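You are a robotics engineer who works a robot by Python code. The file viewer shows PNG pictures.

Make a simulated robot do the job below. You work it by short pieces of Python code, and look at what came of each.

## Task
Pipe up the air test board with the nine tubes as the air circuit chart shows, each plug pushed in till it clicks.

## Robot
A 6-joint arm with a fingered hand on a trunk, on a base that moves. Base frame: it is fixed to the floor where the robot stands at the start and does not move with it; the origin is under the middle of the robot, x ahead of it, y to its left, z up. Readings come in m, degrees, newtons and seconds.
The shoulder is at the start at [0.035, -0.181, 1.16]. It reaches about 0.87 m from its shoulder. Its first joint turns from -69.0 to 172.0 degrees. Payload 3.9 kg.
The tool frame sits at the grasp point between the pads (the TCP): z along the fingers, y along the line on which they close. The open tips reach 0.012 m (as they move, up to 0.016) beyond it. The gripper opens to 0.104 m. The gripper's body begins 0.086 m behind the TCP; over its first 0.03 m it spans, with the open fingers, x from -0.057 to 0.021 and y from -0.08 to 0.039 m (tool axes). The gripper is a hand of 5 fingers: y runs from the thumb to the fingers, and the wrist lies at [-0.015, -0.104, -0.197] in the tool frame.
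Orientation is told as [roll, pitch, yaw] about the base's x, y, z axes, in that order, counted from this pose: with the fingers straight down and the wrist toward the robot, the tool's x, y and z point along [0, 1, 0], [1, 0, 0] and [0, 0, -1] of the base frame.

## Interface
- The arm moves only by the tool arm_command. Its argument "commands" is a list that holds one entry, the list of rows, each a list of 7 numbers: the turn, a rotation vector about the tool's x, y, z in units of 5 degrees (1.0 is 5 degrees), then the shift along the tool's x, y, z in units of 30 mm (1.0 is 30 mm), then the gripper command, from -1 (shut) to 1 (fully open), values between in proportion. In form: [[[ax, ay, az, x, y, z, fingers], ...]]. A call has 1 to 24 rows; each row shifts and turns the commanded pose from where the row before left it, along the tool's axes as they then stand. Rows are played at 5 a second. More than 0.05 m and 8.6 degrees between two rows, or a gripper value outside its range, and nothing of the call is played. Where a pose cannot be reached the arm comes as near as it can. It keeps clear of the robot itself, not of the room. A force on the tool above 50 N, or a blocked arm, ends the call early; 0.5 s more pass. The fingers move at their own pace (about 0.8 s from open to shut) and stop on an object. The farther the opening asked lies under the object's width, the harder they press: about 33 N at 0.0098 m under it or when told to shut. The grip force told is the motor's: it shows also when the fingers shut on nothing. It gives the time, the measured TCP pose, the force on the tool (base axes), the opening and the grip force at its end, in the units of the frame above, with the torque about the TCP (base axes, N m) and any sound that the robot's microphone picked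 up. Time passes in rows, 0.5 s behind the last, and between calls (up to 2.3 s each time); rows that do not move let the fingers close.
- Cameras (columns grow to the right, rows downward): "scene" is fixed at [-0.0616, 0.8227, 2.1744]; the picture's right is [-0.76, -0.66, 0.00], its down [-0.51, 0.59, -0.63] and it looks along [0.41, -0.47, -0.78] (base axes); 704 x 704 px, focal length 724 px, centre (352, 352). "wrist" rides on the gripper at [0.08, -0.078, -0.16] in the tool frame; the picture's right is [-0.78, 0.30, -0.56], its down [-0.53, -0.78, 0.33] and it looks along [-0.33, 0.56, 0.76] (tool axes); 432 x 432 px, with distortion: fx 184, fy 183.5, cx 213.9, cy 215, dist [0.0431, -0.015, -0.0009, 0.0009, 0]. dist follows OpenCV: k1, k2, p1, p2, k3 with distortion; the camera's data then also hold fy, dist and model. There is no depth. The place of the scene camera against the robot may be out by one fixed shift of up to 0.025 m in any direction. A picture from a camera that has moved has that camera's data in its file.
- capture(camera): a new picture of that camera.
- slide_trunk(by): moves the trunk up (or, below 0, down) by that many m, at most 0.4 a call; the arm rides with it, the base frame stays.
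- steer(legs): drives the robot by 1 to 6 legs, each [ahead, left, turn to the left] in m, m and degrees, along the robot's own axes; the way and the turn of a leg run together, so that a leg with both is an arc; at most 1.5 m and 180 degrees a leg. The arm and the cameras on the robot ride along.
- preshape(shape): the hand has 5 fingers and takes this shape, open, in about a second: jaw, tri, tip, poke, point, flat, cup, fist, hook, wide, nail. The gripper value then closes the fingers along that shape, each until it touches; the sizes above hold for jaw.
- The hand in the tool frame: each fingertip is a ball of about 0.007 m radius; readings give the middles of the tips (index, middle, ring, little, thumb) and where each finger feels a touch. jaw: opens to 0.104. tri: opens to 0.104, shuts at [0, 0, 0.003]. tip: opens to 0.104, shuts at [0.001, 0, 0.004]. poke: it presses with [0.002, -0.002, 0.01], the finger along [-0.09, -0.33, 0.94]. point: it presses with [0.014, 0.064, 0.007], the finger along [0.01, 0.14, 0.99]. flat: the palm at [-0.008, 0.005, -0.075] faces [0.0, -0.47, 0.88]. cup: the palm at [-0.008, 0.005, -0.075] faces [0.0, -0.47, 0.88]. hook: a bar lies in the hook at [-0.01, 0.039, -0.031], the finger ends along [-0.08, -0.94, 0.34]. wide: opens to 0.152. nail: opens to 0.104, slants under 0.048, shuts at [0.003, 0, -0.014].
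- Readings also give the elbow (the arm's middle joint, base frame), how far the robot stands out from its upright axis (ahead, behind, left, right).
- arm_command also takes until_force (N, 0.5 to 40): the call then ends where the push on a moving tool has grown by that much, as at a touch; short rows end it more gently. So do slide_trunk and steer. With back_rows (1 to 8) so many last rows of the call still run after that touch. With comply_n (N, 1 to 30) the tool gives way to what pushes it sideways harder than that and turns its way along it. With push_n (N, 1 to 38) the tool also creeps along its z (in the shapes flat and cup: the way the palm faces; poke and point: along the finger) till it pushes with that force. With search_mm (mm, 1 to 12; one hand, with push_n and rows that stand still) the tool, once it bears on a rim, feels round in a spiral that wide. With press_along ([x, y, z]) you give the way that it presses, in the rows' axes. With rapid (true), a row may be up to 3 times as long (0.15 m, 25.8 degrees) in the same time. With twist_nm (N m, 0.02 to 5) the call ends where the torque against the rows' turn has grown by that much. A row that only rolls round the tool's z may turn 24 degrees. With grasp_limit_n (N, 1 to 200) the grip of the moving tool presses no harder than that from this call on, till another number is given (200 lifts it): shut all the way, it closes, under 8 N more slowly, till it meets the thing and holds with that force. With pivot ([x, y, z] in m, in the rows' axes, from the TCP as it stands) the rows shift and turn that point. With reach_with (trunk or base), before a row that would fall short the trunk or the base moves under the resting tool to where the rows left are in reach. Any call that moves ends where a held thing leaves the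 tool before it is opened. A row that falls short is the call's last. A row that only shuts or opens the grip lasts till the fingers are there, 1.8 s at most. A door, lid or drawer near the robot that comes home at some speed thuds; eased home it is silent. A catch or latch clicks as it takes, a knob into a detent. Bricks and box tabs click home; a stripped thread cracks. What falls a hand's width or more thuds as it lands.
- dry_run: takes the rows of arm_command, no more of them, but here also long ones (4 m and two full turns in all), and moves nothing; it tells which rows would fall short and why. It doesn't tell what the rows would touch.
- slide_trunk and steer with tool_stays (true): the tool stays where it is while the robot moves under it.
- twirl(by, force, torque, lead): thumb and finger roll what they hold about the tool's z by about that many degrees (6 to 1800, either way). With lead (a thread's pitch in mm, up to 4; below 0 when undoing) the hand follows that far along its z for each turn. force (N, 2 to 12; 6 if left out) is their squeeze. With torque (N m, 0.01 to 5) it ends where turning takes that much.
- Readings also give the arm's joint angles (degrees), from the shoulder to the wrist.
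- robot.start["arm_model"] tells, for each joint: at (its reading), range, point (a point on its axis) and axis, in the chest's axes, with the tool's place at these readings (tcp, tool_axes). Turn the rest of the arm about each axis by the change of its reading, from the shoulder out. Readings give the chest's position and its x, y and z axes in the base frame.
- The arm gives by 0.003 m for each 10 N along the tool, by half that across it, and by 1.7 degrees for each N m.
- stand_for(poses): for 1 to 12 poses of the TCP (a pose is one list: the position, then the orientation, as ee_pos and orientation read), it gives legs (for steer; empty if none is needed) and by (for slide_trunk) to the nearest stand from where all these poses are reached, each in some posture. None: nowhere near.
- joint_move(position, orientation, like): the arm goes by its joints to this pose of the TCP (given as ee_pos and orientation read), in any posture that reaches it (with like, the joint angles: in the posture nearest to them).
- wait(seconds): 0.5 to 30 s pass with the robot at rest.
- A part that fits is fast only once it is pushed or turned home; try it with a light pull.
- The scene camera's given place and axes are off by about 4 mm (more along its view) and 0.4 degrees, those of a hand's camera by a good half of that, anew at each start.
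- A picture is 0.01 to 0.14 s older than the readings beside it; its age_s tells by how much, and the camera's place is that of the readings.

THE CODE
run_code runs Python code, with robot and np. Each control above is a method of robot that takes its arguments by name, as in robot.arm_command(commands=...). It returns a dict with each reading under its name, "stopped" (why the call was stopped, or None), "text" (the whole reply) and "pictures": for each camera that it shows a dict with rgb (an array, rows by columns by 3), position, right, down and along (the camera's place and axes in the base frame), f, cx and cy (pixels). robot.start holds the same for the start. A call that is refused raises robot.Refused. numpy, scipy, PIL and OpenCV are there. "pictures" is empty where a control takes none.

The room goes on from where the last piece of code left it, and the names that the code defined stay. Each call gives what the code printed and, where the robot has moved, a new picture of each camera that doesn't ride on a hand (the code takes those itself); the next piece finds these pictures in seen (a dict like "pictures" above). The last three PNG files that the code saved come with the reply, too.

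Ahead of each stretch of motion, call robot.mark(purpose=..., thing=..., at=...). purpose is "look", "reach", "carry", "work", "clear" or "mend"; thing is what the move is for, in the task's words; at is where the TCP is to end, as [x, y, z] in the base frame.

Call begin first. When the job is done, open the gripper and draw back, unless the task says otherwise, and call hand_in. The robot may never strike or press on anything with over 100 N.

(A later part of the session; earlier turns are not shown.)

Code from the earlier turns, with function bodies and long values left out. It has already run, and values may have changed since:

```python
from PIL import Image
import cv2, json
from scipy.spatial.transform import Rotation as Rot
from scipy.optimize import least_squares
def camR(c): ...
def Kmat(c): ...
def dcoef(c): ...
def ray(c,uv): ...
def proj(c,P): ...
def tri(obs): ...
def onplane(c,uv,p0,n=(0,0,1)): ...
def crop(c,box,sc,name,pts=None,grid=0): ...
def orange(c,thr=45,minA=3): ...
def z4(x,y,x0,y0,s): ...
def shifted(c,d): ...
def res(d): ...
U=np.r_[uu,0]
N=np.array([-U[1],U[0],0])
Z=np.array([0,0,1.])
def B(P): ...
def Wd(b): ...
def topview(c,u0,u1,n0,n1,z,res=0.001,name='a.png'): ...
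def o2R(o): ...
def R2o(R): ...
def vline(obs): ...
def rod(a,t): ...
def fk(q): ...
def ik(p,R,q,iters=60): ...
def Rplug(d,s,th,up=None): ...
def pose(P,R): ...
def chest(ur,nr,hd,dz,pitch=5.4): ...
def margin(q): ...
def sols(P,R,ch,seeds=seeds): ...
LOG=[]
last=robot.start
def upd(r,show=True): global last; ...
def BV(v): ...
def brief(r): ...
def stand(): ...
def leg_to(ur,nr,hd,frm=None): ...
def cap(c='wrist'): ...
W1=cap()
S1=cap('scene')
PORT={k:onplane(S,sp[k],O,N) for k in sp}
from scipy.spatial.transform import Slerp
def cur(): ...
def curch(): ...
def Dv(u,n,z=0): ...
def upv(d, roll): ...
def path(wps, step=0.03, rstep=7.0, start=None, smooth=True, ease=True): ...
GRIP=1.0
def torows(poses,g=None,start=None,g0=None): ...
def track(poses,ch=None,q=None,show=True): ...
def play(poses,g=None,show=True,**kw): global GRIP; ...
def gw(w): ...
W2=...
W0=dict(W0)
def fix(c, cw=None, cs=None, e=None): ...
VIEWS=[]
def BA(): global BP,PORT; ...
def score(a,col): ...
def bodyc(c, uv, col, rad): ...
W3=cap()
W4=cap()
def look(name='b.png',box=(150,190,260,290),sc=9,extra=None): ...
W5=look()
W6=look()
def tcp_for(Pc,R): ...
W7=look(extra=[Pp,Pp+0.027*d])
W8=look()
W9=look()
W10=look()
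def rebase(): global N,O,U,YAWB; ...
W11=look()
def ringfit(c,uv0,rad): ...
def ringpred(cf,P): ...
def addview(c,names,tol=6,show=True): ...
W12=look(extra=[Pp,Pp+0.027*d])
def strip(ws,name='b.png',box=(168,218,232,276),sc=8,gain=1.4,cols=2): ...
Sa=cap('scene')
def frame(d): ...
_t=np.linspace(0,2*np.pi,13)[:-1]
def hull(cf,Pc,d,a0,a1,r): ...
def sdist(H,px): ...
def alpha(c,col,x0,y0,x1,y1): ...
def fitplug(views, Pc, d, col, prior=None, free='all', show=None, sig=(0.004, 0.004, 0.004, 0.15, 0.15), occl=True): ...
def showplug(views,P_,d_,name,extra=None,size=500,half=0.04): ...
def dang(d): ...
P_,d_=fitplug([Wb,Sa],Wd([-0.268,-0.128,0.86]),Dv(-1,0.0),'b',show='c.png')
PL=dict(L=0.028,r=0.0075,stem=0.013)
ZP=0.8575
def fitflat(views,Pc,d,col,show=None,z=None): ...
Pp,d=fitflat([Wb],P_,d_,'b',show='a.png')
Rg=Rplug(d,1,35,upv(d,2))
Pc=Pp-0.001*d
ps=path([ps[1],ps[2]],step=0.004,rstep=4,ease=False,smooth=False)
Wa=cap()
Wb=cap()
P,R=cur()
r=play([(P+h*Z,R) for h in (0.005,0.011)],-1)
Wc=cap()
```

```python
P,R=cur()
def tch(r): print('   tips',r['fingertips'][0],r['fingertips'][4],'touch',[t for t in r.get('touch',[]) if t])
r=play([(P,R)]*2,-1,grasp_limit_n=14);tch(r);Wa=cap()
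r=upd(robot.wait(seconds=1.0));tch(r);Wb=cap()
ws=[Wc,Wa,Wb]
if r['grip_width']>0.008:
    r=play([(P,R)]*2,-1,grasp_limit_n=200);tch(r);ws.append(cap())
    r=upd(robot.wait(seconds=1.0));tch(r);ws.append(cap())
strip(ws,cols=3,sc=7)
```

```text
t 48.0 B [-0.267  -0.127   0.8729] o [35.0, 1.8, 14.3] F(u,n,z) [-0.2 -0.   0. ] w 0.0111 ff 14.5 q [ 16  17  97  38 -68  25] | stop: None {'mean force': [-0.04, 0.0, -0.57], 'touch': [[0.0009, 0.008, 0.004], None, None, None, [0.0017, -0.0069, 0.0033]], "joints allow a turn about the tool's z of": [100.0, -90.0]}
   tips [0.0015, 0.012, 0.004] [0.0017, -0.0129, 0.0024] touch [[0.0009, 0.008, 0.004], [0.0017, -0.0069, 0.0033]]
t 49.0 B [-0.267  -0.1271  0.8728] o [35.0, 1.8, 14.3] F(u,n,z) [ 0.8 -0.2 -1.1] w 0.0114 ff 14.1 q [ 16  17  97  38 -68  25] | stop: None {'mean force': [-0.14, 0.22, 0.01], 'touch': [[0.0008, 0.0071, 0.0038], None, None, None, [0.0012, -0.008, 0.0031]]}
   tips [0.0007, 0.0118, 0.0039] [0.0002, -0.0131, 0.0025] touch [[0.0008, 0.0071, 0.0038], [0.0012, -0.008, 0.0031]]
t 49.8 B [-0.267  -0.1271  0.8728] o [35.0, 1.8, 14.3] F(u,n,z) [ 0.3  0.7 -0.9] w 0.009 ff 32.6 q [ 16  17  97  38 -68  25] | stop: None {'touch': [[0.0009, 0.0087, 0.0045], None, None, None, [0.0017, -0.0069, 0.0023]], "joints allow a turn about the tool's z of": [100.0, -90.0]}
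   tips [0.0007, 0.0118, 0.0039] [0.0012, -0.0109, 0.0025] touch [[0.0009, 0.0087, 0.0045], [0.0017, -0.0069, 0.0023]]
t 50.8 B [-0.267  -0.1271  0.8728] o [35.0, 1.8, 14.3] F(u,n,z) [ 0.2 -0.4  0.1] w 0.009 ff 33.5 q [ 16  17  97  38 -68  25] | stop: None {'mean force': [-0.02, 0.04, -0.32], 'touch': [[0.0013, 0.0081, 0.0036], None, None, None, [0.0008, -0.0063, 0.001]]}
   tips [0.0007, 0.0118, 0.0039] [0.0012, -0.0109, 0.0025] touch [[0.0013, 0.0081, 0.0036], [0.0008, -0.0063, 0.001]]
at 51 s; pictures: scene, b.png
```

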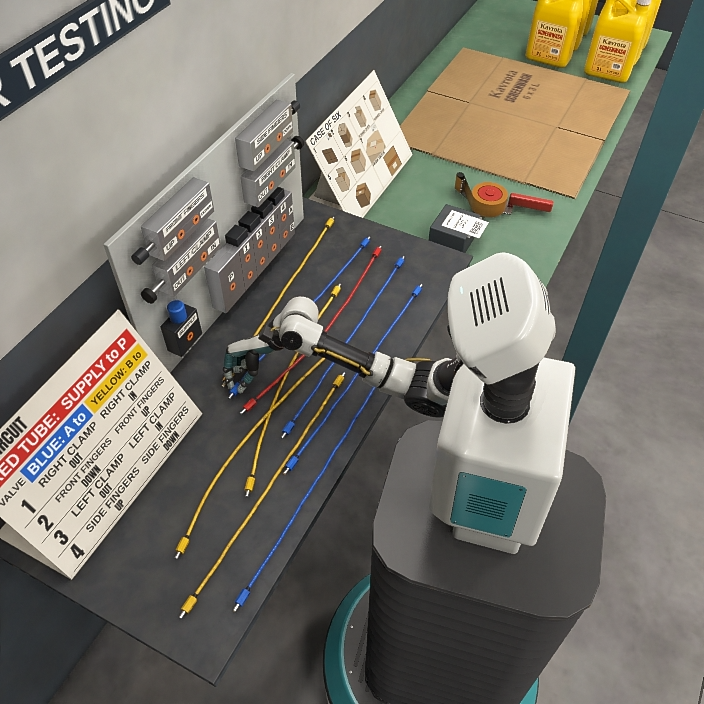

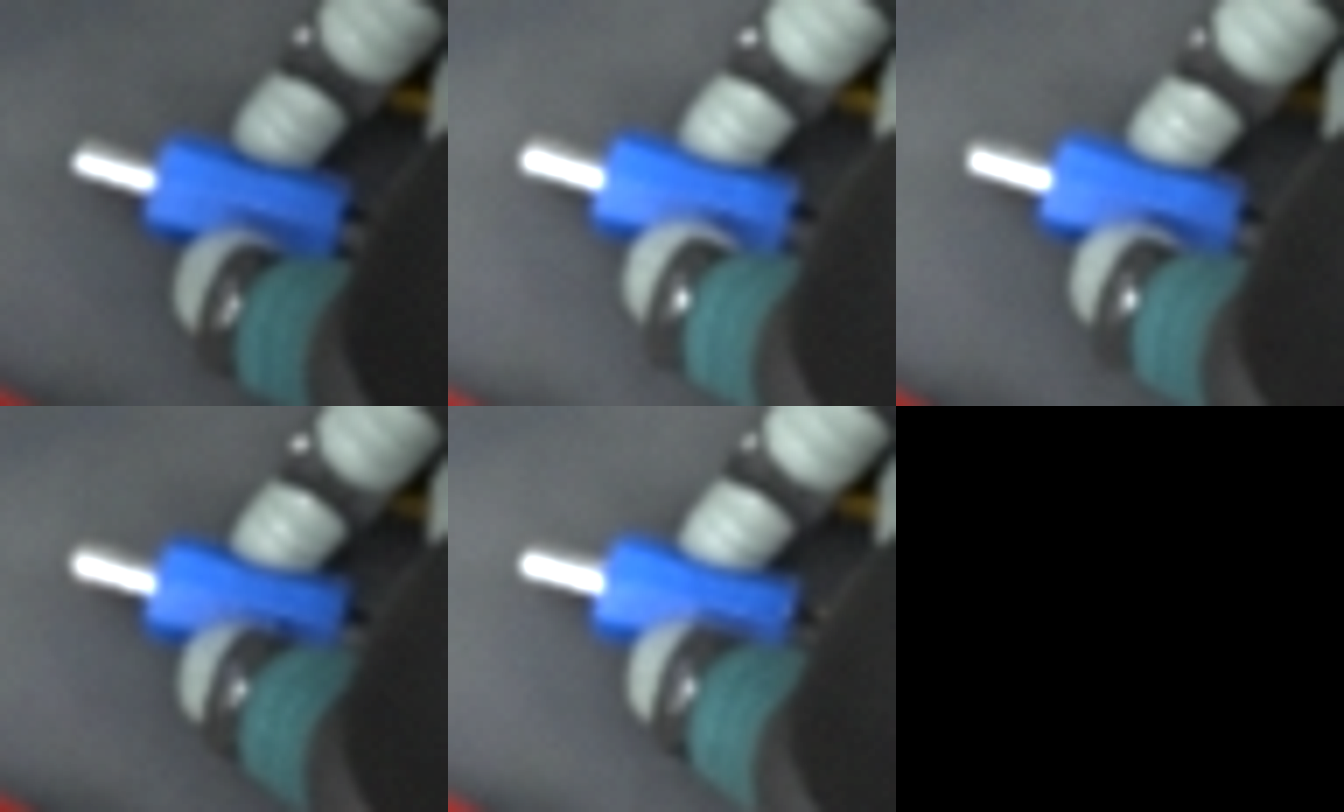

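```python
Ri=Rplug(N,1,35);Pt=tcp_for(PORT['LC_OUT']-0.06*N,Ri)
P,R=cur();sl=Slerp([0,1],Rot.from_matrix([R,Ri]))
robot.mark(purpose='carry',thing='blue tube plug to LEFT CLAMP OUT',at=Pt.tolist())
ws=[ws[-1]]
for b,t in [([-0.245,-0.12,0.905],0.35),([-0.22,-0.10,0.95],0.7)]:
    ps=path([(Wd(b),sl(t).as_matrix())],step=0.02,rstep=6)
    r=play(ps,-1);tch(r);ws.append(cap())
    if r['stopped'] or r['grip_width']<0.006: break
strip(ws,cols=3,sc=7)
Sa=cap('scene');crop(Sa,(160,230,400,430),4,'c.png');
```

```text
t 52.8 B [-0.2442 -0.119   0.9069] o [34.7, 1.3, -17.1] F(u,n,z) [-0.7 -0.6 -0.2] w 0.0089 ff 33.7 q [ 13   7 105   3 -69  56] | stop: None {'touch': [[0.0013, 0.0082, 0.0045], None, None, None, [0.0008, -0.0076, 0.0026]], "joints allow a turn about the tool's z of": [80.0, -170.0]}
   tips [0.0007, 0.0118, 0.0039] [0.0012, -0.0109, 0.0025] touch [[0.0013, 0.0082, 0.0045], [0.0008, -0.0076, 0.0026]]
t 54.8 B [-0.2203 -0.1018  0.9488] o [34.6, 0.5, -49.1] F(u,n,z) [0.2 0.1 0.2] w 0.0089 ff 33.0 q [ 21  -4  99 -31 -78  81] | stop: None {'touch': [[0.001, 0.008, 0.0042], None, None, None, [0.0012, -0.0065, 0.0017]], "joints allow a turn about the tool's z of": [60.0, -210.0]}
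   tips [0.0007, 0.0118, 0.0039] [0.0001, -0.0106, 0.0024] touch [[0.001, 0.008, 0.0042], [0.0012, -0.0065, 0.0017]]
at 56 s; pictures: scene, b.png, c.png
```

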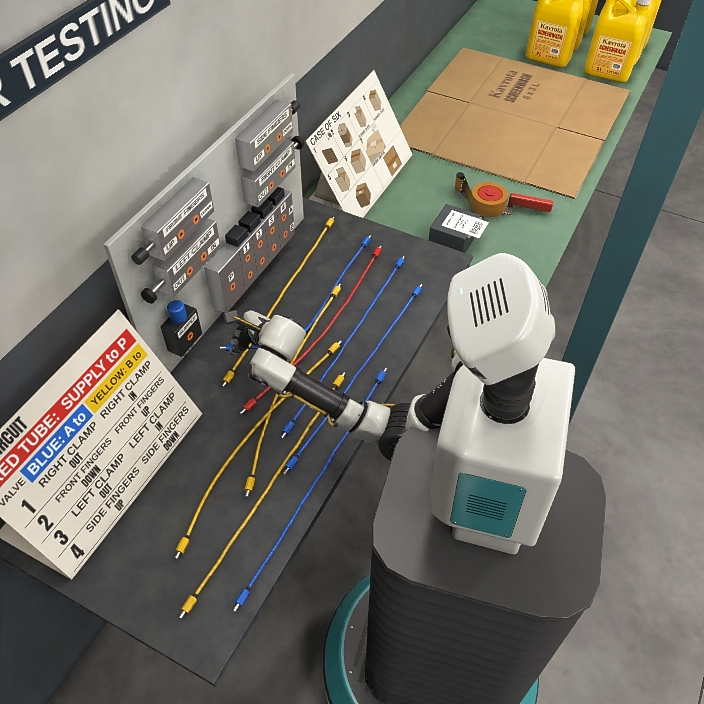

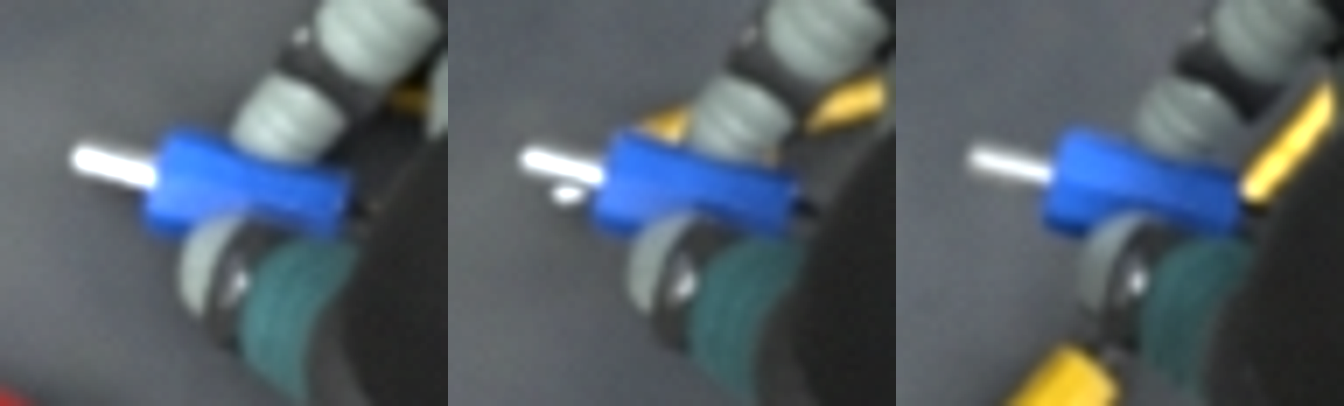

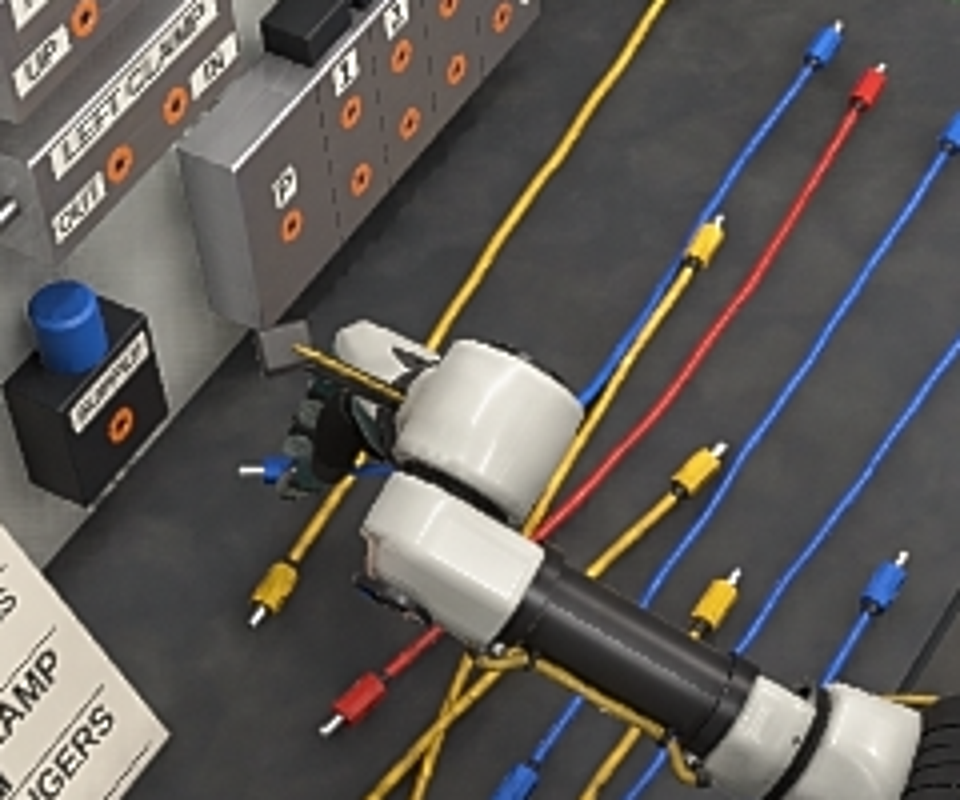

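```python
def axes_tool(s,th):
    t=np.radians(th);dT=np.array([s*np.cos(t),0,np.sin(t)]);uT=np.array([s*np.sin(t),0,-np.cos(t)]);return dT,uT
def inhand(W,col,s=1,th=35,c0=None,show=None,sp_=0.01,sh=0.0003):
    # returns centre and direction of the held plug in the tool frame
    dT,uT=axes_tool(s,th);R=W['R'];c0=np.array([0.0005,0,0.0045]) if c0 is None else c0
    def prior(P_,d_):
        c=R.T@(P_-W['tcp'])-c0;dd=R.T@d_
        return np.array([c@uT/sh,dd@uT/sp_])
    P_,d_=fitplug([W],W['tcp']+R@c0,R@dT,col,prior=prior,sig=(0.003,0.003,0.003,0.12,0.12),show=show)
    return R.T@(P_-W['tcp']),R.T@d_
for w in (Wc,ws[0],ws[2]):
    cT,dT=inhand(w,'b');print(cT,dT,cT+dT*0.027)
Wn=ws[2];cT,dT=inhand(Wn,'b');showplug([Wn,Sa],Wn['tcp']+Wn['R']@cT,Wn['R']@dT,'c.png')
TIP=0.027
def Rins(dT,s=1,roll=0):
    # tool orientation that lays the held plug along N
    _,uT=axes_tool(s,35);uT=uT-dT*(uT@dT);uT/=np.linalg.norm(uT);up=upv(N,roll)
    return np.stack([N,up,np.cross(N,up)],1)@np.stack([dT,uT,np.cross(dT,uT)],1).T
def Pins(port,gap,cT,dT,R): return PORT[port]-gap*N-R@(cT+TIP*dT)
Ri=Rins(dT);Pt=Pins('LC_OUT',0.010,cT,dT,Ri)
ps=path([(Pins('LC_OUT',0.045,cT,dT,Ri)-0.01*Z,Ri),(Pt,Ri)],step=0.02,rstep=5);track(ps)
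r=play(ps,-1);tch(r)
Wa=cap();cT,dT=inhand(Wa,'b');print(cT,dT)
P,R=cur();print('tip-port',BV(P+R@(cT+TIP*dT)-PORT['LC_OUT']),dang(R@dT))
Sa=cap('scene');showplug([Wa,Sa],P+R@cT,R@dT,'b.png',extra=PORT['LC_OUT'],size=650,half=0.05)
crop(Wa,(0,0,432,432),2,'a.png');
```

```text
[-0.0002 -0.0013  0.0044] [ 0.823  -0.0261  0.5675] [ 0.022  -0.002   0.0197]
[-0.     -0.0008  0.0044] [ 0.8243 -0.0125  0.566 ] [ 0.0223 -0.0011  0.0197]
[ 0.0014 -0.0008  0.0056] [ 0.8258 -0.0201  0.5636] [ 0.0237 -0.0013  0.0208]
rows 11 maxerr 0.0002 margin 14 maxdq 4 end q [ 51  -4  77 -48 -99  97] elbow minz 0.97
t 59.5 B [-0.1959 -0.0413  1.1143] o [34.3, 0.1, -77.6] F(u,n,z) [-0.2  0.7  0.1] w 0.0092 ff 33.6 q [  52   -5   77  -49 -100   97] | stop: None {'touch': [[0.0011, 0.008, 0.0032], None, None, None, [0.0011, -0.0072, 0.0023]], "joints allow a turn about the tool's z of": [30.0, -210.0]}
   tips [0.0007, 0.0118, 0.0039] [0.0008, -0.0113, 0.002] touch [[0.0011, 0.008, 0.0032], [0.0011, -0.0072, 0.0023]]
[ 0.0012 -0.0011  0.0054] [0.8199 0.1046 0.5629]
tip-port [ 0.0019 -0.0105  0.0006] [82.7 -0.2]
at 61 s; pictures: scene, c.png, b.png, a.png
```

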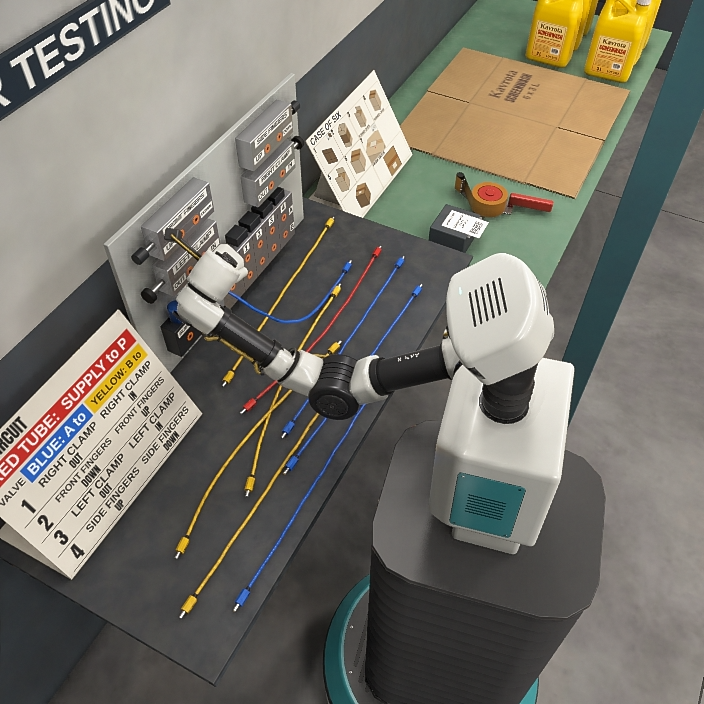

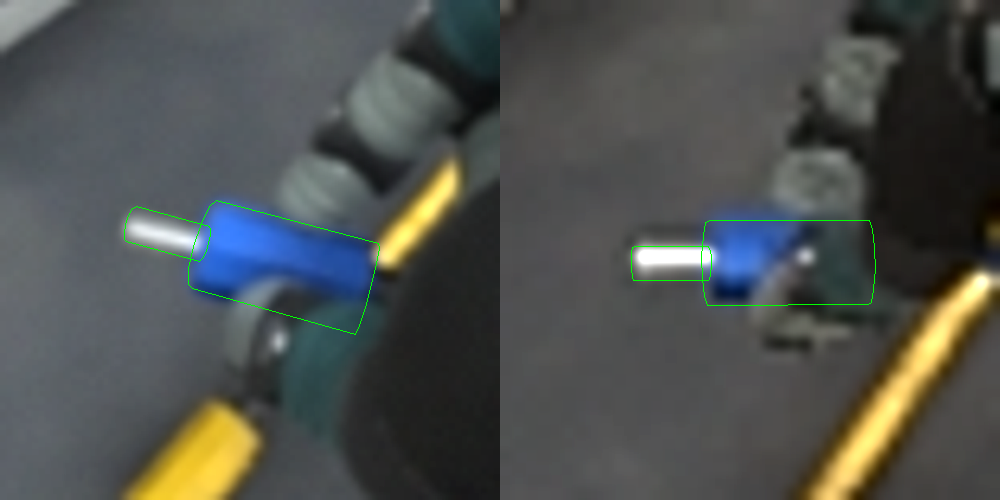

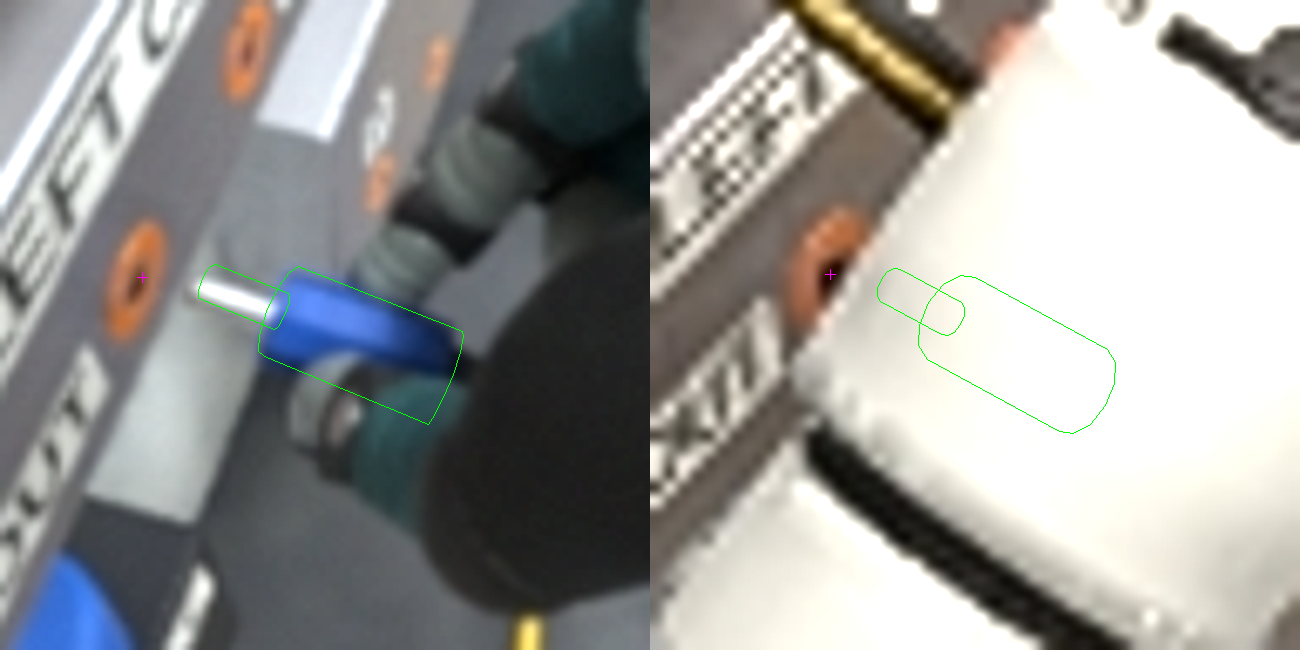

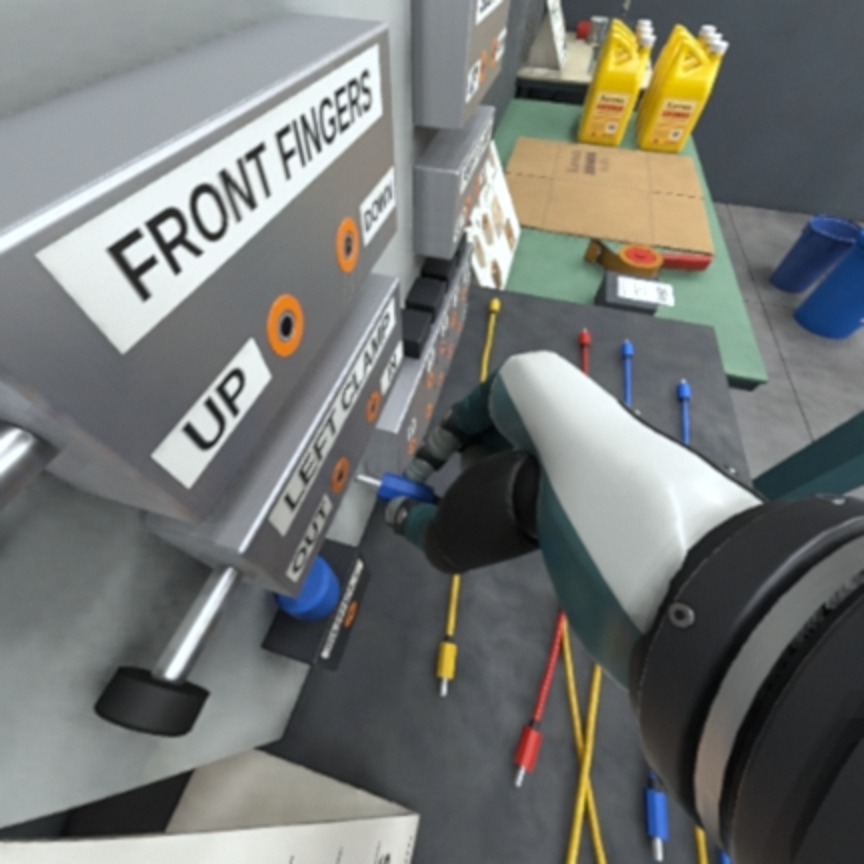

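```python
addview(Wa,['FF_UP','FF_DOWN','LC_OUT','LC_IN','SUP']);BA();rebase()
def stemfit(W,tip0,dir0,Ls=10.5):
    # ridge of the bright stem; returns tip pixel (half-brightness end) and angle
    g=W['rgb'].astype(np.float32).min(2);tip=np.array(tip0,float);a=np.array(dir0,float);a/=np.linalg.norm(a)  # a: from tip toward body
    from scipy.ndimage import map_coordinates as mc
    for it in range(3):
        nn=np.array([-a[1],a[0]]);ss=np.linspace(2,Ls-1,9);tt=np.linspace(-3.5,3.5,29);offs=[]
        for s_ in ss:
            p=tip+a*s_+tt[:,None]*nn;v=mc(g,[p[:,1],p[:,0]],order=3,mode='nearest');w=np.clip(v-(v.max()+v.min())/2,0,None);offs.append((w*tt).sum()/w.sum())
        k,b=np.polyfit(ss,offs,1);tip=tip+nn*b;a=a+nn*k;a/=np.linalg.norm(a)
        ss=np.linspace(-5,6,111);p=tip+ss[:,None]*a;v=mc(g,[p[:,1],p[:,0]],order=3,mode='nearest')
        hi=np.median(v[ss>3]);lo=np.median(v[ss<-3]);i=np.where(v<(hi+lo)/2)[0];i=i[ss[i]<3]
        if len(i): tip=tip+a*ss[i[-1]]
    return tip,np.degrees(np.arctan2(a[1],a[0]))
for w in (W8,W9,W10,Wc,ws[0],Wn,Wa): print(stemfit(w,(178.5,240),(1,.25)))
strip([ws[0],Wn,Wa],box=(160,222,220,262),sc=10,cols=2)
```

```text
FF_UP ([-1.57, 0.96], np.float64(1.16)); FF_DOWN ([-1.25, 0.6], np.float64(1.14)); LC_OUT ([-0.95, 0.36], np.float64(1.24)); LC_IN ([-0.81, 0.53], np.float64(1.35)); SUP ([-0.6, 0.21], np.float64(2.22)); 
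w [-0.0061 -0.001   0.0005  0.     -0.0061  0.0025] sd [0.0011 0.0006 0.0014 0.0011 0.0011 0.002 ]
s [ 0.0071 -0.0118 -0.0098 -0.0089 -0.0024  0.0061]
plane [0.0006 0.0001] [0.0006 0.0025 0.0009 0.0018] rms px [0.06, 0.05, 0.08, 0.04, 0.09, 0.08, 0.07, 0.06, 0.1, 0.06]
(array([179.1686, 240.6247]), np.float64(15.896028921125446))
(array([178.252 , 240.5807]), np.float64(15.71087199715232))
(array([178.5902, 239.2264]), np.float64(18.60442330582284))
(array([178.2986, 240.395 ]), np.float64(16.19482133995089))
(array([178.2344, 239.8254]), np.float64(15.276433601936187))
(array([178.2175, 239.8927]), np.float64(12.866911572909208))
(array([178.1936, 237.5274]), np.float64(18.39659296811092))
at 61 s; pictures: b.png
```

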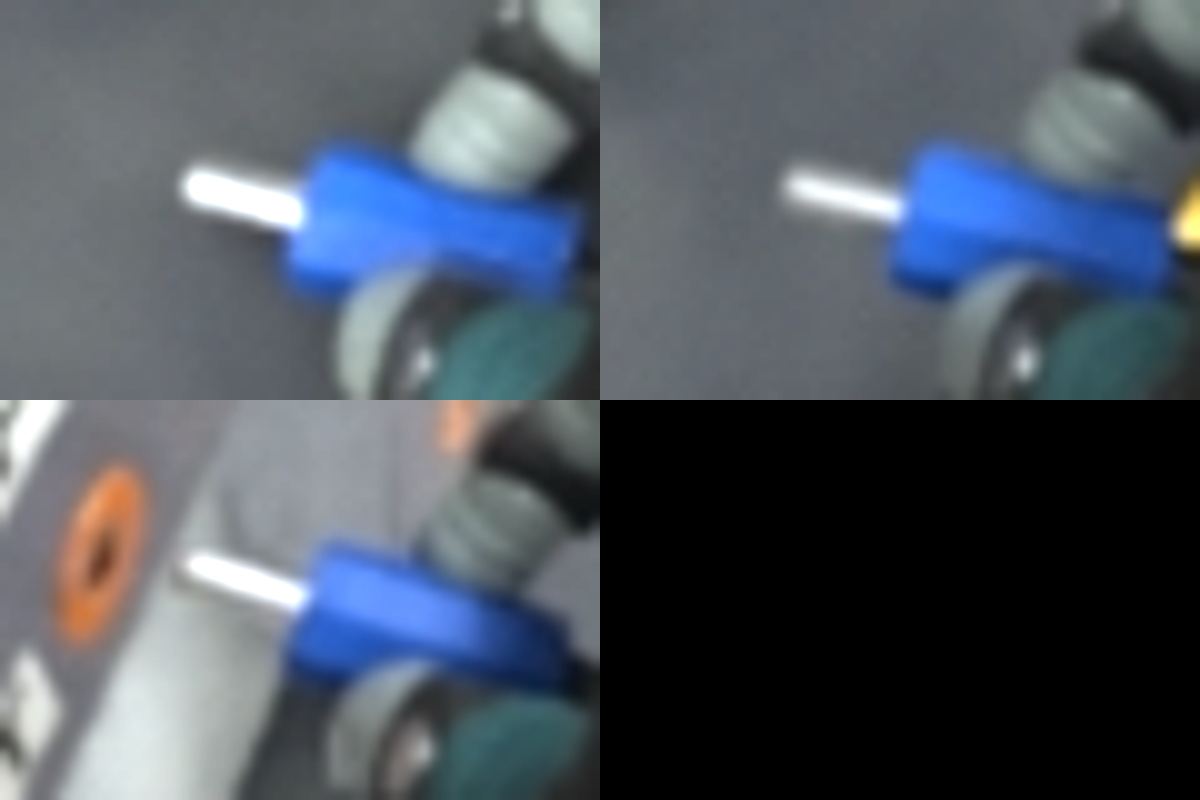

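```python
def rayT(W,uv):
    o,d=ray(fix(W),uv);return W['R'].T@(o-W['tcp']),W['R'].T@d
def onY(W,uv,y):
    o,d=rayT(W,uv);return o+d*(y-o[1])/d[1]
def onH(W,uv,s,th,h):
    o,d=rayT(W,uv);_,uT=axes_tool(s,th);return o+d*(h-o@uT)/(d@uT)
dT0,uT0=axes_tool(1,35)
# reference: plug as it lay on the table at closing: TCP 0.8621, axis at ZP
for w,uv in [(Wc,(178.3,240.4)),(Wn,(178.2,239.9))]:
    t=onH(w,uv,1,35,ZP-0.8621);print(t,t@dT0,t@uT0)
y0=t[1]
for uv in [(178.0,238.8),(178.2,237.5),(178,239.4)]:
    t=onY(Wa,uv,y0);print(uv,t,t@dT0,t@uT0)
print(rayT(Wa,(178,238.8))[1]@np.stack([dT0,[0,1,0],uT0],1))
```

```text
[ 0.0223 -0.0012  0.0212] 0.030392631364971966 -0.004599999999999916
[ 0.0238 -0.0011  0.0223] 0.03232450332092175 -0.004599999999999947
(178.0, 238.8) [ 0.025  -0.0011  0.0199] 0.03189635944693159 -0.0019233671716222121
(178.2, 237.5) [ 0.0263 -0.0011  0.0167] 0.03115784501500611 0.001382694728016333
(178, 239.4) [ 0.0244 -0.0011  0.0212] 0.0321276590728412 -0.003415248908225053
[ 0.3039  0.3877 -0.8703]
at 61 s; pictures: none, as the robot has not moved
```

```python
Ws=[W0,W1,W2,W3,W4,W5,W6,W7,W8,W9,W10,W11,W12,Wc,Wn,Wa,ws[0],ws[1]]
cp=np.array([w['R'].T@(w['position']-w['tcp']) for w in Ws]);cr=Rot.from_matrix([w['R'].T@camR(w) for w in Ws])
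print(np.round(cp*1000,1).T)
CP=np.median(cp,0);CR=cr.mean().as_matrix();print(CP,np.degrees((cr*cr.mean().inv()).magnitude()).round(2))
def retool(p):
    p['R']=camR(p)@CR.T;p['tcp']=np.array(p['position'])-p['R']@CP;return p
for w in Ws: retool(w)
def cap(c='wrist'):
    p=dict(robot.capture(camera=c)['pictures'][c]);p['tips']=np.array(last['fingertips'])
    return retool(p) if c=='wrist' else p
for w,uv in [(Wc,(178.3,240.4)),(Wn,(178.2,239.9))]:
    t=onH(w,uv,1,35,-0.0046);print(t,t@dT0,t@uT0)
for uv in [(178.0,238.8),(178.2,237.5)]:
    t=onY(Wa,uv,-0.0012);print(uv,t,t@dT0,t@uT0)
print(Wa['tcp']-cur()[0])
```

```text
[[  79.9   81.4   81.3   81.3   80.7   81.3   80.5   81.1   80.    79.9   81.1   80.3   81.6   80.6   82.4   81.4   80.6   80.2]
 [ -77.2  -76.8  -77.7  -78.6  -76.7  -77.1  -78.2  -78.7  -77.9  -79.5  -77.4  -76.3  -76.7  -78.1  -78.1  -78.   -78.1  -78.8]
 [-160.1 -159.6 -159.  -159.5 -159.5 -160.9 -158.6 -161.1 -160.1 -159.4 -158.1 -159.1 -159.4 -161.6 -159.1 -158.9 -161.6 -159.4]]
[ 0.0809 -0.078  -0.1594] [0.13 0.09 0.12 0.13 0.16 0.1  0.13 0.2  0.09 0.12 0.14 0.2  0.08 0.11 0.15 0.11 0.11 0.11]
[ 0.0226 -0.0018  0.0215] 0.030841047772243686 -0.004599999999999985
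[ 0.0229 -0.0013  0.0217] 0.031183475733379082 -0.004599999999999991
(178.0, 238.8) [ 0.0242 -0.0012  0.0196] 0.031077461408608325 -0.0021764075661185
(178.2, 237.5) [ 0.0255 -0.0012  0.0165] 0.030338590768954767 0.001144344146247938
[0.0009 0.     0.    ]
at 61 s; pictures: none, as the robot has not moved
```

```python
def locate(W,names,show=True,tol=4):
    addview(W,names,tol=tol,show=show);c,ob=VIEWS.pop()
    Pr,Rr=cur();e0=np.r_[Pr-W['tcp'],Rot.from_matrix(Rr@W['R'].T).as_rotvec()]
    def f(e):
        r=[e/np.array([.0009]*3+[.0015]*3),(e-e0)/np.array([.0006]*3+[.0015]*3)]
        if ob: r.append(((proj(fix(W,e=e),np.array([PORT[k] for k in ob]))-np.array(list(ob.values())))/0.2).ravel())
        return np.concatenate(r)
    s_=least_squares(f,e0/2,x_scale=0.001,loss='soft_l1');e=s_.x
    if show: print('loc-read',BV(e[:3]-e0[:3]),'rms px',np.round(np.sqrt((f(e)[12:]**2).mean())*0.2,2) if ob else None)
    return W['tcp']+e[:3],Rot.from_rotvec(e[3:]).as_matrix()@W['R']
def relmove(Pl,Rl,Pt,Rt):
    # pose to command so that the located pose (Pl,Rl) goes to (Pt,Rt)
    P,R=cur();return P+(Pt-Pl),Rt@Rl.T@R
Pl,Rl=locate(Wa,['FF_UP','FF_DOWN','LC_OUT','LC_IN','SUP'])
tT=np.array([0.0242,-0.0012,0.0196]);dT=axes_tool(1,35-4)[0]
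print('tip-port',BV(Pl+Rl@tT-PORT['LC_OUT']),dang(Rl@dT))
Ri=Rins(dT)
P1,R1=relmove(Pl,Rl,PORT['LC_OUT']-0.004*N-Ri@tT,Ri)
robot.mark(purpose='work',thing='blue plug into LEFT CLAMP OUT',at=(PORT['LC_OUT']+0.013*N-Ri@tT).tolist())
r=play([(P1,R1)]*2,-1);tch(r)
Wb=cap();Pl,Rl=locate(Wb,['FF_UP','FF_DOWN','LC_OUT','LC_IN','SUP']);print('tip-port',BV(Pl+Rl@tT-PORT['LC_OUT']),dang(Rl@dT))
def showins(W,Pl,Rl,tT,dT,port,name='b.png',sc=12,half=24):
    e=np.r_[Pl-W['tcp'],Rot.from_matrix(Rl@W['R'].T).as_rotvec()];cf=fix(W,e=e)
    uv=proj(cf,Pl+Rl@tT)[0];box=(int(uv[0])-half,int(uv[1])-half,int(uv[0])+half+8,int(uv[1])+half)
    a=np.ascontiguousarray(np.clip(crop(cf,box,sc,None,grid=5)*1.2,0,255).astype(np.uint8));b=a.copy()
    T=lambda H:np.round(((H+.5-box[:2])*sc-.5)).astype(np.int32)
    P_=Pl+Rl@(tT-TIP*dT);d_=Rl@dT
    for H in (hull(cf,P_,d_,-PL['L']/2,PL['L']/2,PL['r']),hull(cf,P_,d_,PL['L']/2,TIP,0.003)): cv2.polylines(a,[T(H)],True,(0,255,0),1)
    q=T(proj(cf,np.array([PORT[port],PORT[port]-0.03*N])));cv2.line(a,tuple(map(int,q[0])),tuple(map(int,q[1])),(255,0,255),1)
    Image.fromarray(np.hstack([a,b])).save(name)
showins(Wb,Pl,Rl,tT,dT,'LC_OUT')
```

```text
FF_UP ([-0.51, 0.47], np.float64(1.15)); FF_DOWN ([-0.41, 0.27], np.float64(1.13)); LC_OUT ([-0.35, 0.07], np.float64(1.23)); LC_IN ([-0.28, 0.27], np.float64(1.34)); SUP ([-0.21, 0.03], np.float64(2.2)); 
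loc-read [0.0004 0.0005 0.0002] rms px 0.06
tip-port [-0.0007 -0.0103  0.0024] [88.7  3.3]
t 62.0 B [-0.1947 -0.0348  1.1135] o [31.0, -0.1, -76.2] F(u,n,z) [-0.8 -0.8  0.2] w 0.0092 ff 32.9 q [  54   -4   74  -47 -101   95] | stop: None {'touch': [[0.0006, 0.0083, 0.0034], None, None, None, [0.0036, -0.0071, 0.0032]], "joints allow a turn about the tool's z of": [30.0, -200.0]}
   tips [0.0007, 0.0118, 0.0039] [0.0026, -0.0121, 0.0017] touch [[0.0006, 0.0083, 0.0034], [0.0036, -0.0071, 0.0032]]
FF_UP ([0.08, 0.56], np.float64(1.15)); FF_DOWN ([0.24, 0.33], np.float64(1.1)); LC_OUT ([-0.19, -0.04], np.float64(1.13)); LC_IN ([0.16, 0.37], np.float64(1.46)); SUP ([-0.06, 0.51], np.float64(2.62)); 
loc-read [ 0.0004 -0.0002 -0.0001] rms px 0.16
tip-port [-0.0001 -0.0041 -0.0005] [90.1  0.1]
at 62 s; pictures: scene, b.png
```

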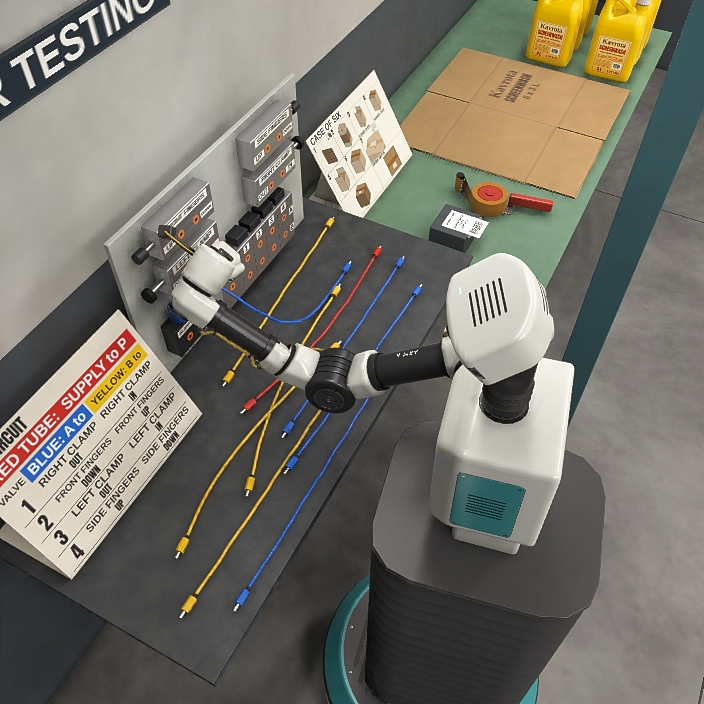

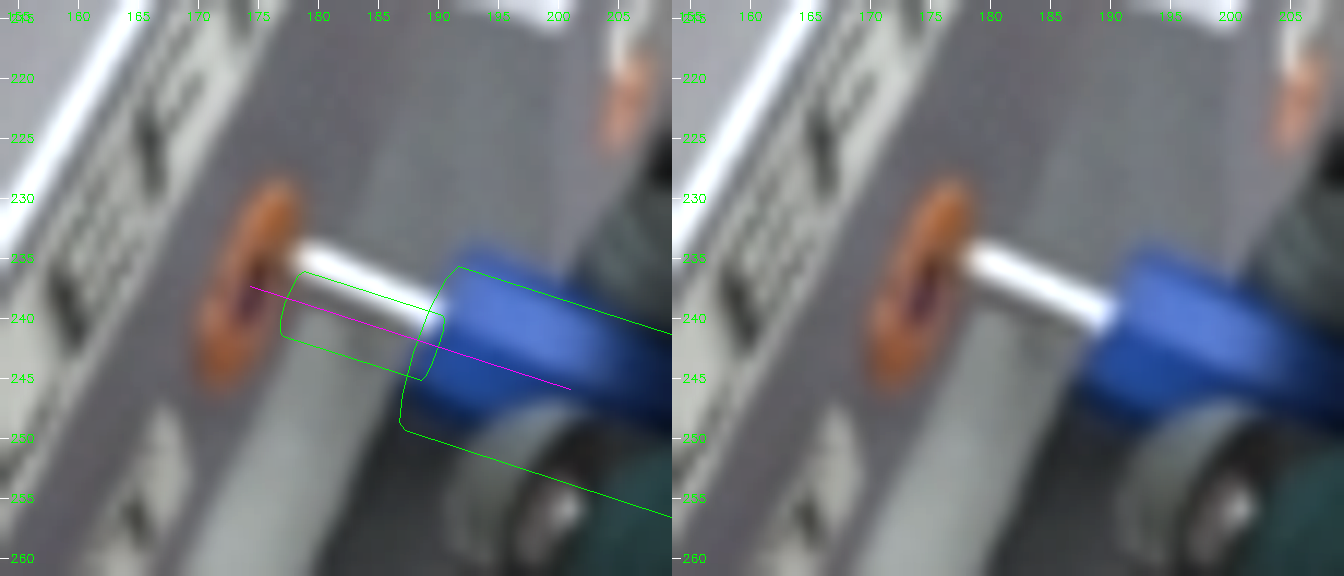

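```python
for l in LOG[-22:]: print(l['clock'],np.round(BV(l['moment']),3),np.round(BV(l['wrist_force']),1),l['fingertips'][0],l['fingertips'][4])
Sa=cap('scene');crop(Sa,(160,220,380,370),5,'a.png',pts=proj(fix(Sa),np.array([Pl+Rl@(tT-t*dT) for t in (0,0.027,0.06,0.1,0.15,0.2)])));
crop(Wb,(150,200,260,290),9,'c.png');
```

```text
25.6 [0.012 0.007 0.02 ] [-0.3  0.5  0. ] [0.0002, 0.0115, 0.0043] [0.0005, -0.0146, 0.0031]
27.1 [0.014 0.017 0.07 ] [ 0.6 -0.1 -0.2] [0.0002, 0.0115, 0.0043] [0.0003, -0.0129, 0.0026]
30.4 [0.024 0.015 0.03 ] [ 0.  -0.4  0.9] [0.0013, 0.0072, 0.0054] [0.0005, -0.0067, 0.0032]
32.9 [-0.02   0.046  0.03 ] [-0.3  0.3  0.6] [-0.0001, 0.0197, 0.0045] [0.0, -0.022, 0.0034]
34.9 [ 0.    0.   -0.02] [-0.  -0.5  1.8] [-0.0001, 0.0197, 0.0045] [0.0, -0.022, 0.0034]
36.4 [-0.002 -0.01   0.04 ] [ 0.   0.  -0.4] [0.0015, 0.0058, 0.0028] [-0.0001, -0.0074, 0.0021]
37.2 [0.002 0.01  0.01 ] [0.9 0.4 0.5] [0.0015, 0.0058, 0.0028] [-0.0001, -0.0074, 0.0021]
38.2 [ 0.019 -0.005  0.01 ] [-0.6 -0.4  0. ] [0.0016, 0.0044, 0.0029] [0.0004, -0.0052, 0.0008]
39.7 [-0.014 -0.017 -0.01 ] [-0.4 -0.5 -0.3] [0.0024, 0.003, 0.0034] [-0.005, -0.0032, 0.0013]
41.5 [ 0.005 -0.022  0.02 ] [0.  0.6 0.2] [0.002, 0.0026, 0.0027] [-0.005, -0.0032, 0.0013]
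43.2 [-0.058  0.014 -0.02 ] [-0.5  0.1  0.2] [0.0005, 0.0198, 0.0049] [-0.0004, -0.0221, 0.0032]
44.6 [ 0.    0.   -0.02] [-0.2 -0.7  0.4] [-0.0004, 0.0216, 0.004] [-0.0004, -0.0221, 0.0032]
46.3 [-0.032 -0.003  0.02 ] [-0.2  0.1  0.7] [0.0015, 0.012, 0.004] [-0.0003, -0.0133, 0.0021]
47.3 [-0.017 -0.027  0.   ] [-0.3 -0.9  0.2] [0.0015, 0.012, 0.004] [-0.0003, -0.0133, 0.0021]
48.0 [-0.014 -0.017  0.02 ] [-0.2 -0.   0. ] [0.0015, 0.012, 0.004] [0.0017, -0.0129, 0.0024]
49.0 [-0.012 -0.007  0.03 ] [ 0.8 -0.2 -1.1] [0.0007, 0.0118, 0.0039] [0.0002, -0.0131, 0.0025]
49.8 [-0.029  0.007 -0.04 ] [ 0.3  0.7 -0.9] [0.0007, 0.0118, 0.0039] [0.0012, -0.0109, 0.0025]
50.8 [ 0.01  -0.002  0.02 ] [ 0.2 -0.4  0.1] [0.0007, 0.0118, 0.0039] [0.0012, -0.0109, 0.0025]
52.8 [0.014 0.017 0.03 ] [-0.7 -0.6 -0.2] [0.0007, 0.0118, 0.0039] [0.0012, -0.0109, 0.0025]
54.8 [0.034 0.012 0.01 ] [0.2 0.1 0.2] [0.0007, 0.0118, 0.0039] [0.0001, -0.0106, 0.0024]
59.5 [ 0.051 -0.002 -0.01 ] [-0.2  0.7  0.1] [0.0007, 0.0118, 0.0039] [0.0008, -0.0113, 0.002]
62.0 [0.082 0.    0.02 ] [-0.8 -0.8  0.2] [0.0007, 0.0118, 0.0039] [0.0026, -0.0121, 0.0017]
at 62 s; pictures: a.png, c.png
```

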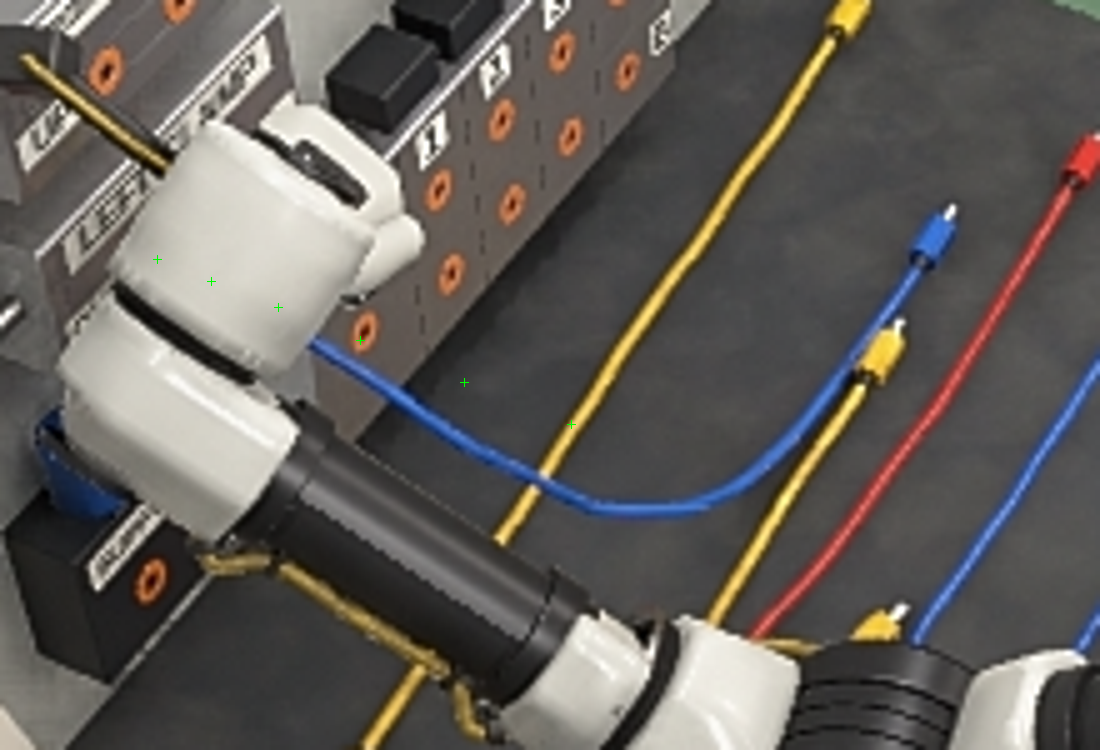

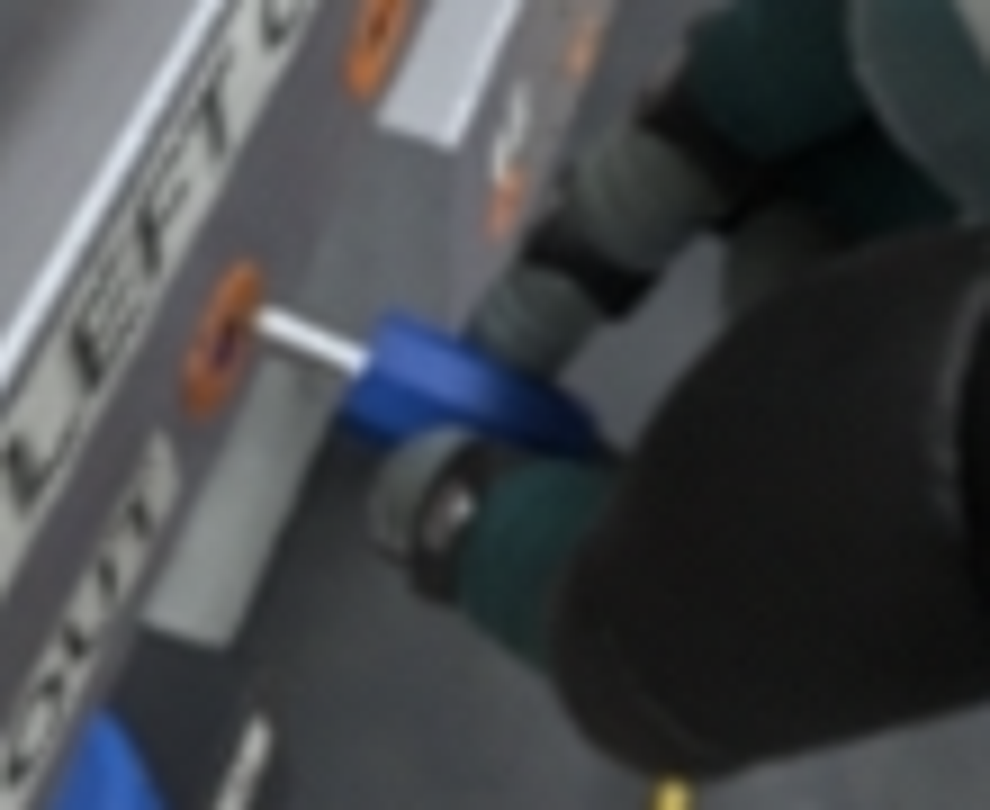

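```python
tT=onH(Wb,(177.8,235.9),1,35,0.0002);cT=np.array([0.0015,-0.0008,0.0047]);dT=(tT-cT)/np.linalg.norm(tT-cT)
print(tT,dT,np.linalg.norm(tT-cT),'tip-port',BV(Pl+Rl@tT-PORT['LC_OUT']),dang(Rl@dT))
Ri=Slerp([0,1],Rot.from_matrix([Rl,Rins(dT)]))(0.5).as_matrix()
P1,R1=relmove(Pl,Rl,PORT['LC_OUT']-0.003*N-Ri@tT,Ri)
ps=[(P1,R1)]+[(P1+k*N,R1) for k in (0.002,0.004,0.006,0.008,0.010)]
r=play(ps,-1,until_force=2.0);tch(r);print(np.round(BV(r['moment']),3))
Wb=cap();Pl,Rl=locate(Wb,['FF_UP','FF_DOWN','LC_IN','SUP']);print('tip-port',BV(Pl+Rl@tT-PORT['LC_OUT']),dang(Rl@dT))
showins(Wb,Pl,Rl,tT,dT,'LC_OUT');crop(Wb,(0,0,432,432),2,'a.png');
```

```text
[0.0262 0.0009 0.0181] [0.8774 0.0591 0.476 ] 0.028145605852324476 tip-port [ 0.002  -0.0032  0.0018] [86.7  2.6]
t 63.8 B [-0.1946 -0.0283  1.1116] o [29.7, -0.1, -74.5] F(u,n,z) [-0.6  0.  -1. ] w 0.009 ff 33.4 q [  55   -4   72  -46 -100   93] | stop: stopped in row 6: the force on the tool changed by as much as was asked; the commanded pose now lies on the row's line, as far along as the tool got {'touch': [[0.0012, 0.0082, 0.0032], None, None, None, [0.0009, -0.0067, 0.0029]], "joints allow a turn about the tool's z of": [30.0, -200.0], 'stopped in row 6': "the force on the tool changed by as much as was asked; the commanded pose now lies on the row's line, as far along as the tool got"}
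   tips [0.0007, 0.0118, 0.0039] [0.0014, -0.0111, 0.0015] touch [[0.0012, 0.0082, 0.0032], [0.0009, -0.0067, 0.0029]]
[0.036 0.022 0.01 ]
FF_UP ([0.94, -0.41], np.float64(1.16)); FF_DOWN ([1.13, -0.66], np.float64(1.11)); LC_IN ([0.75, -0.19], np.float64(1.63)); SUP ([0.43, -0.05], np.float64(2.7)); 
loc-read [0.0004 0.0001 0.0005] rms px 0.09
tip-port [ 0.0011  0.0035 -0.0003] [88.4  1.2]
at 64 s; pictures: scene, b.png, a.png
```

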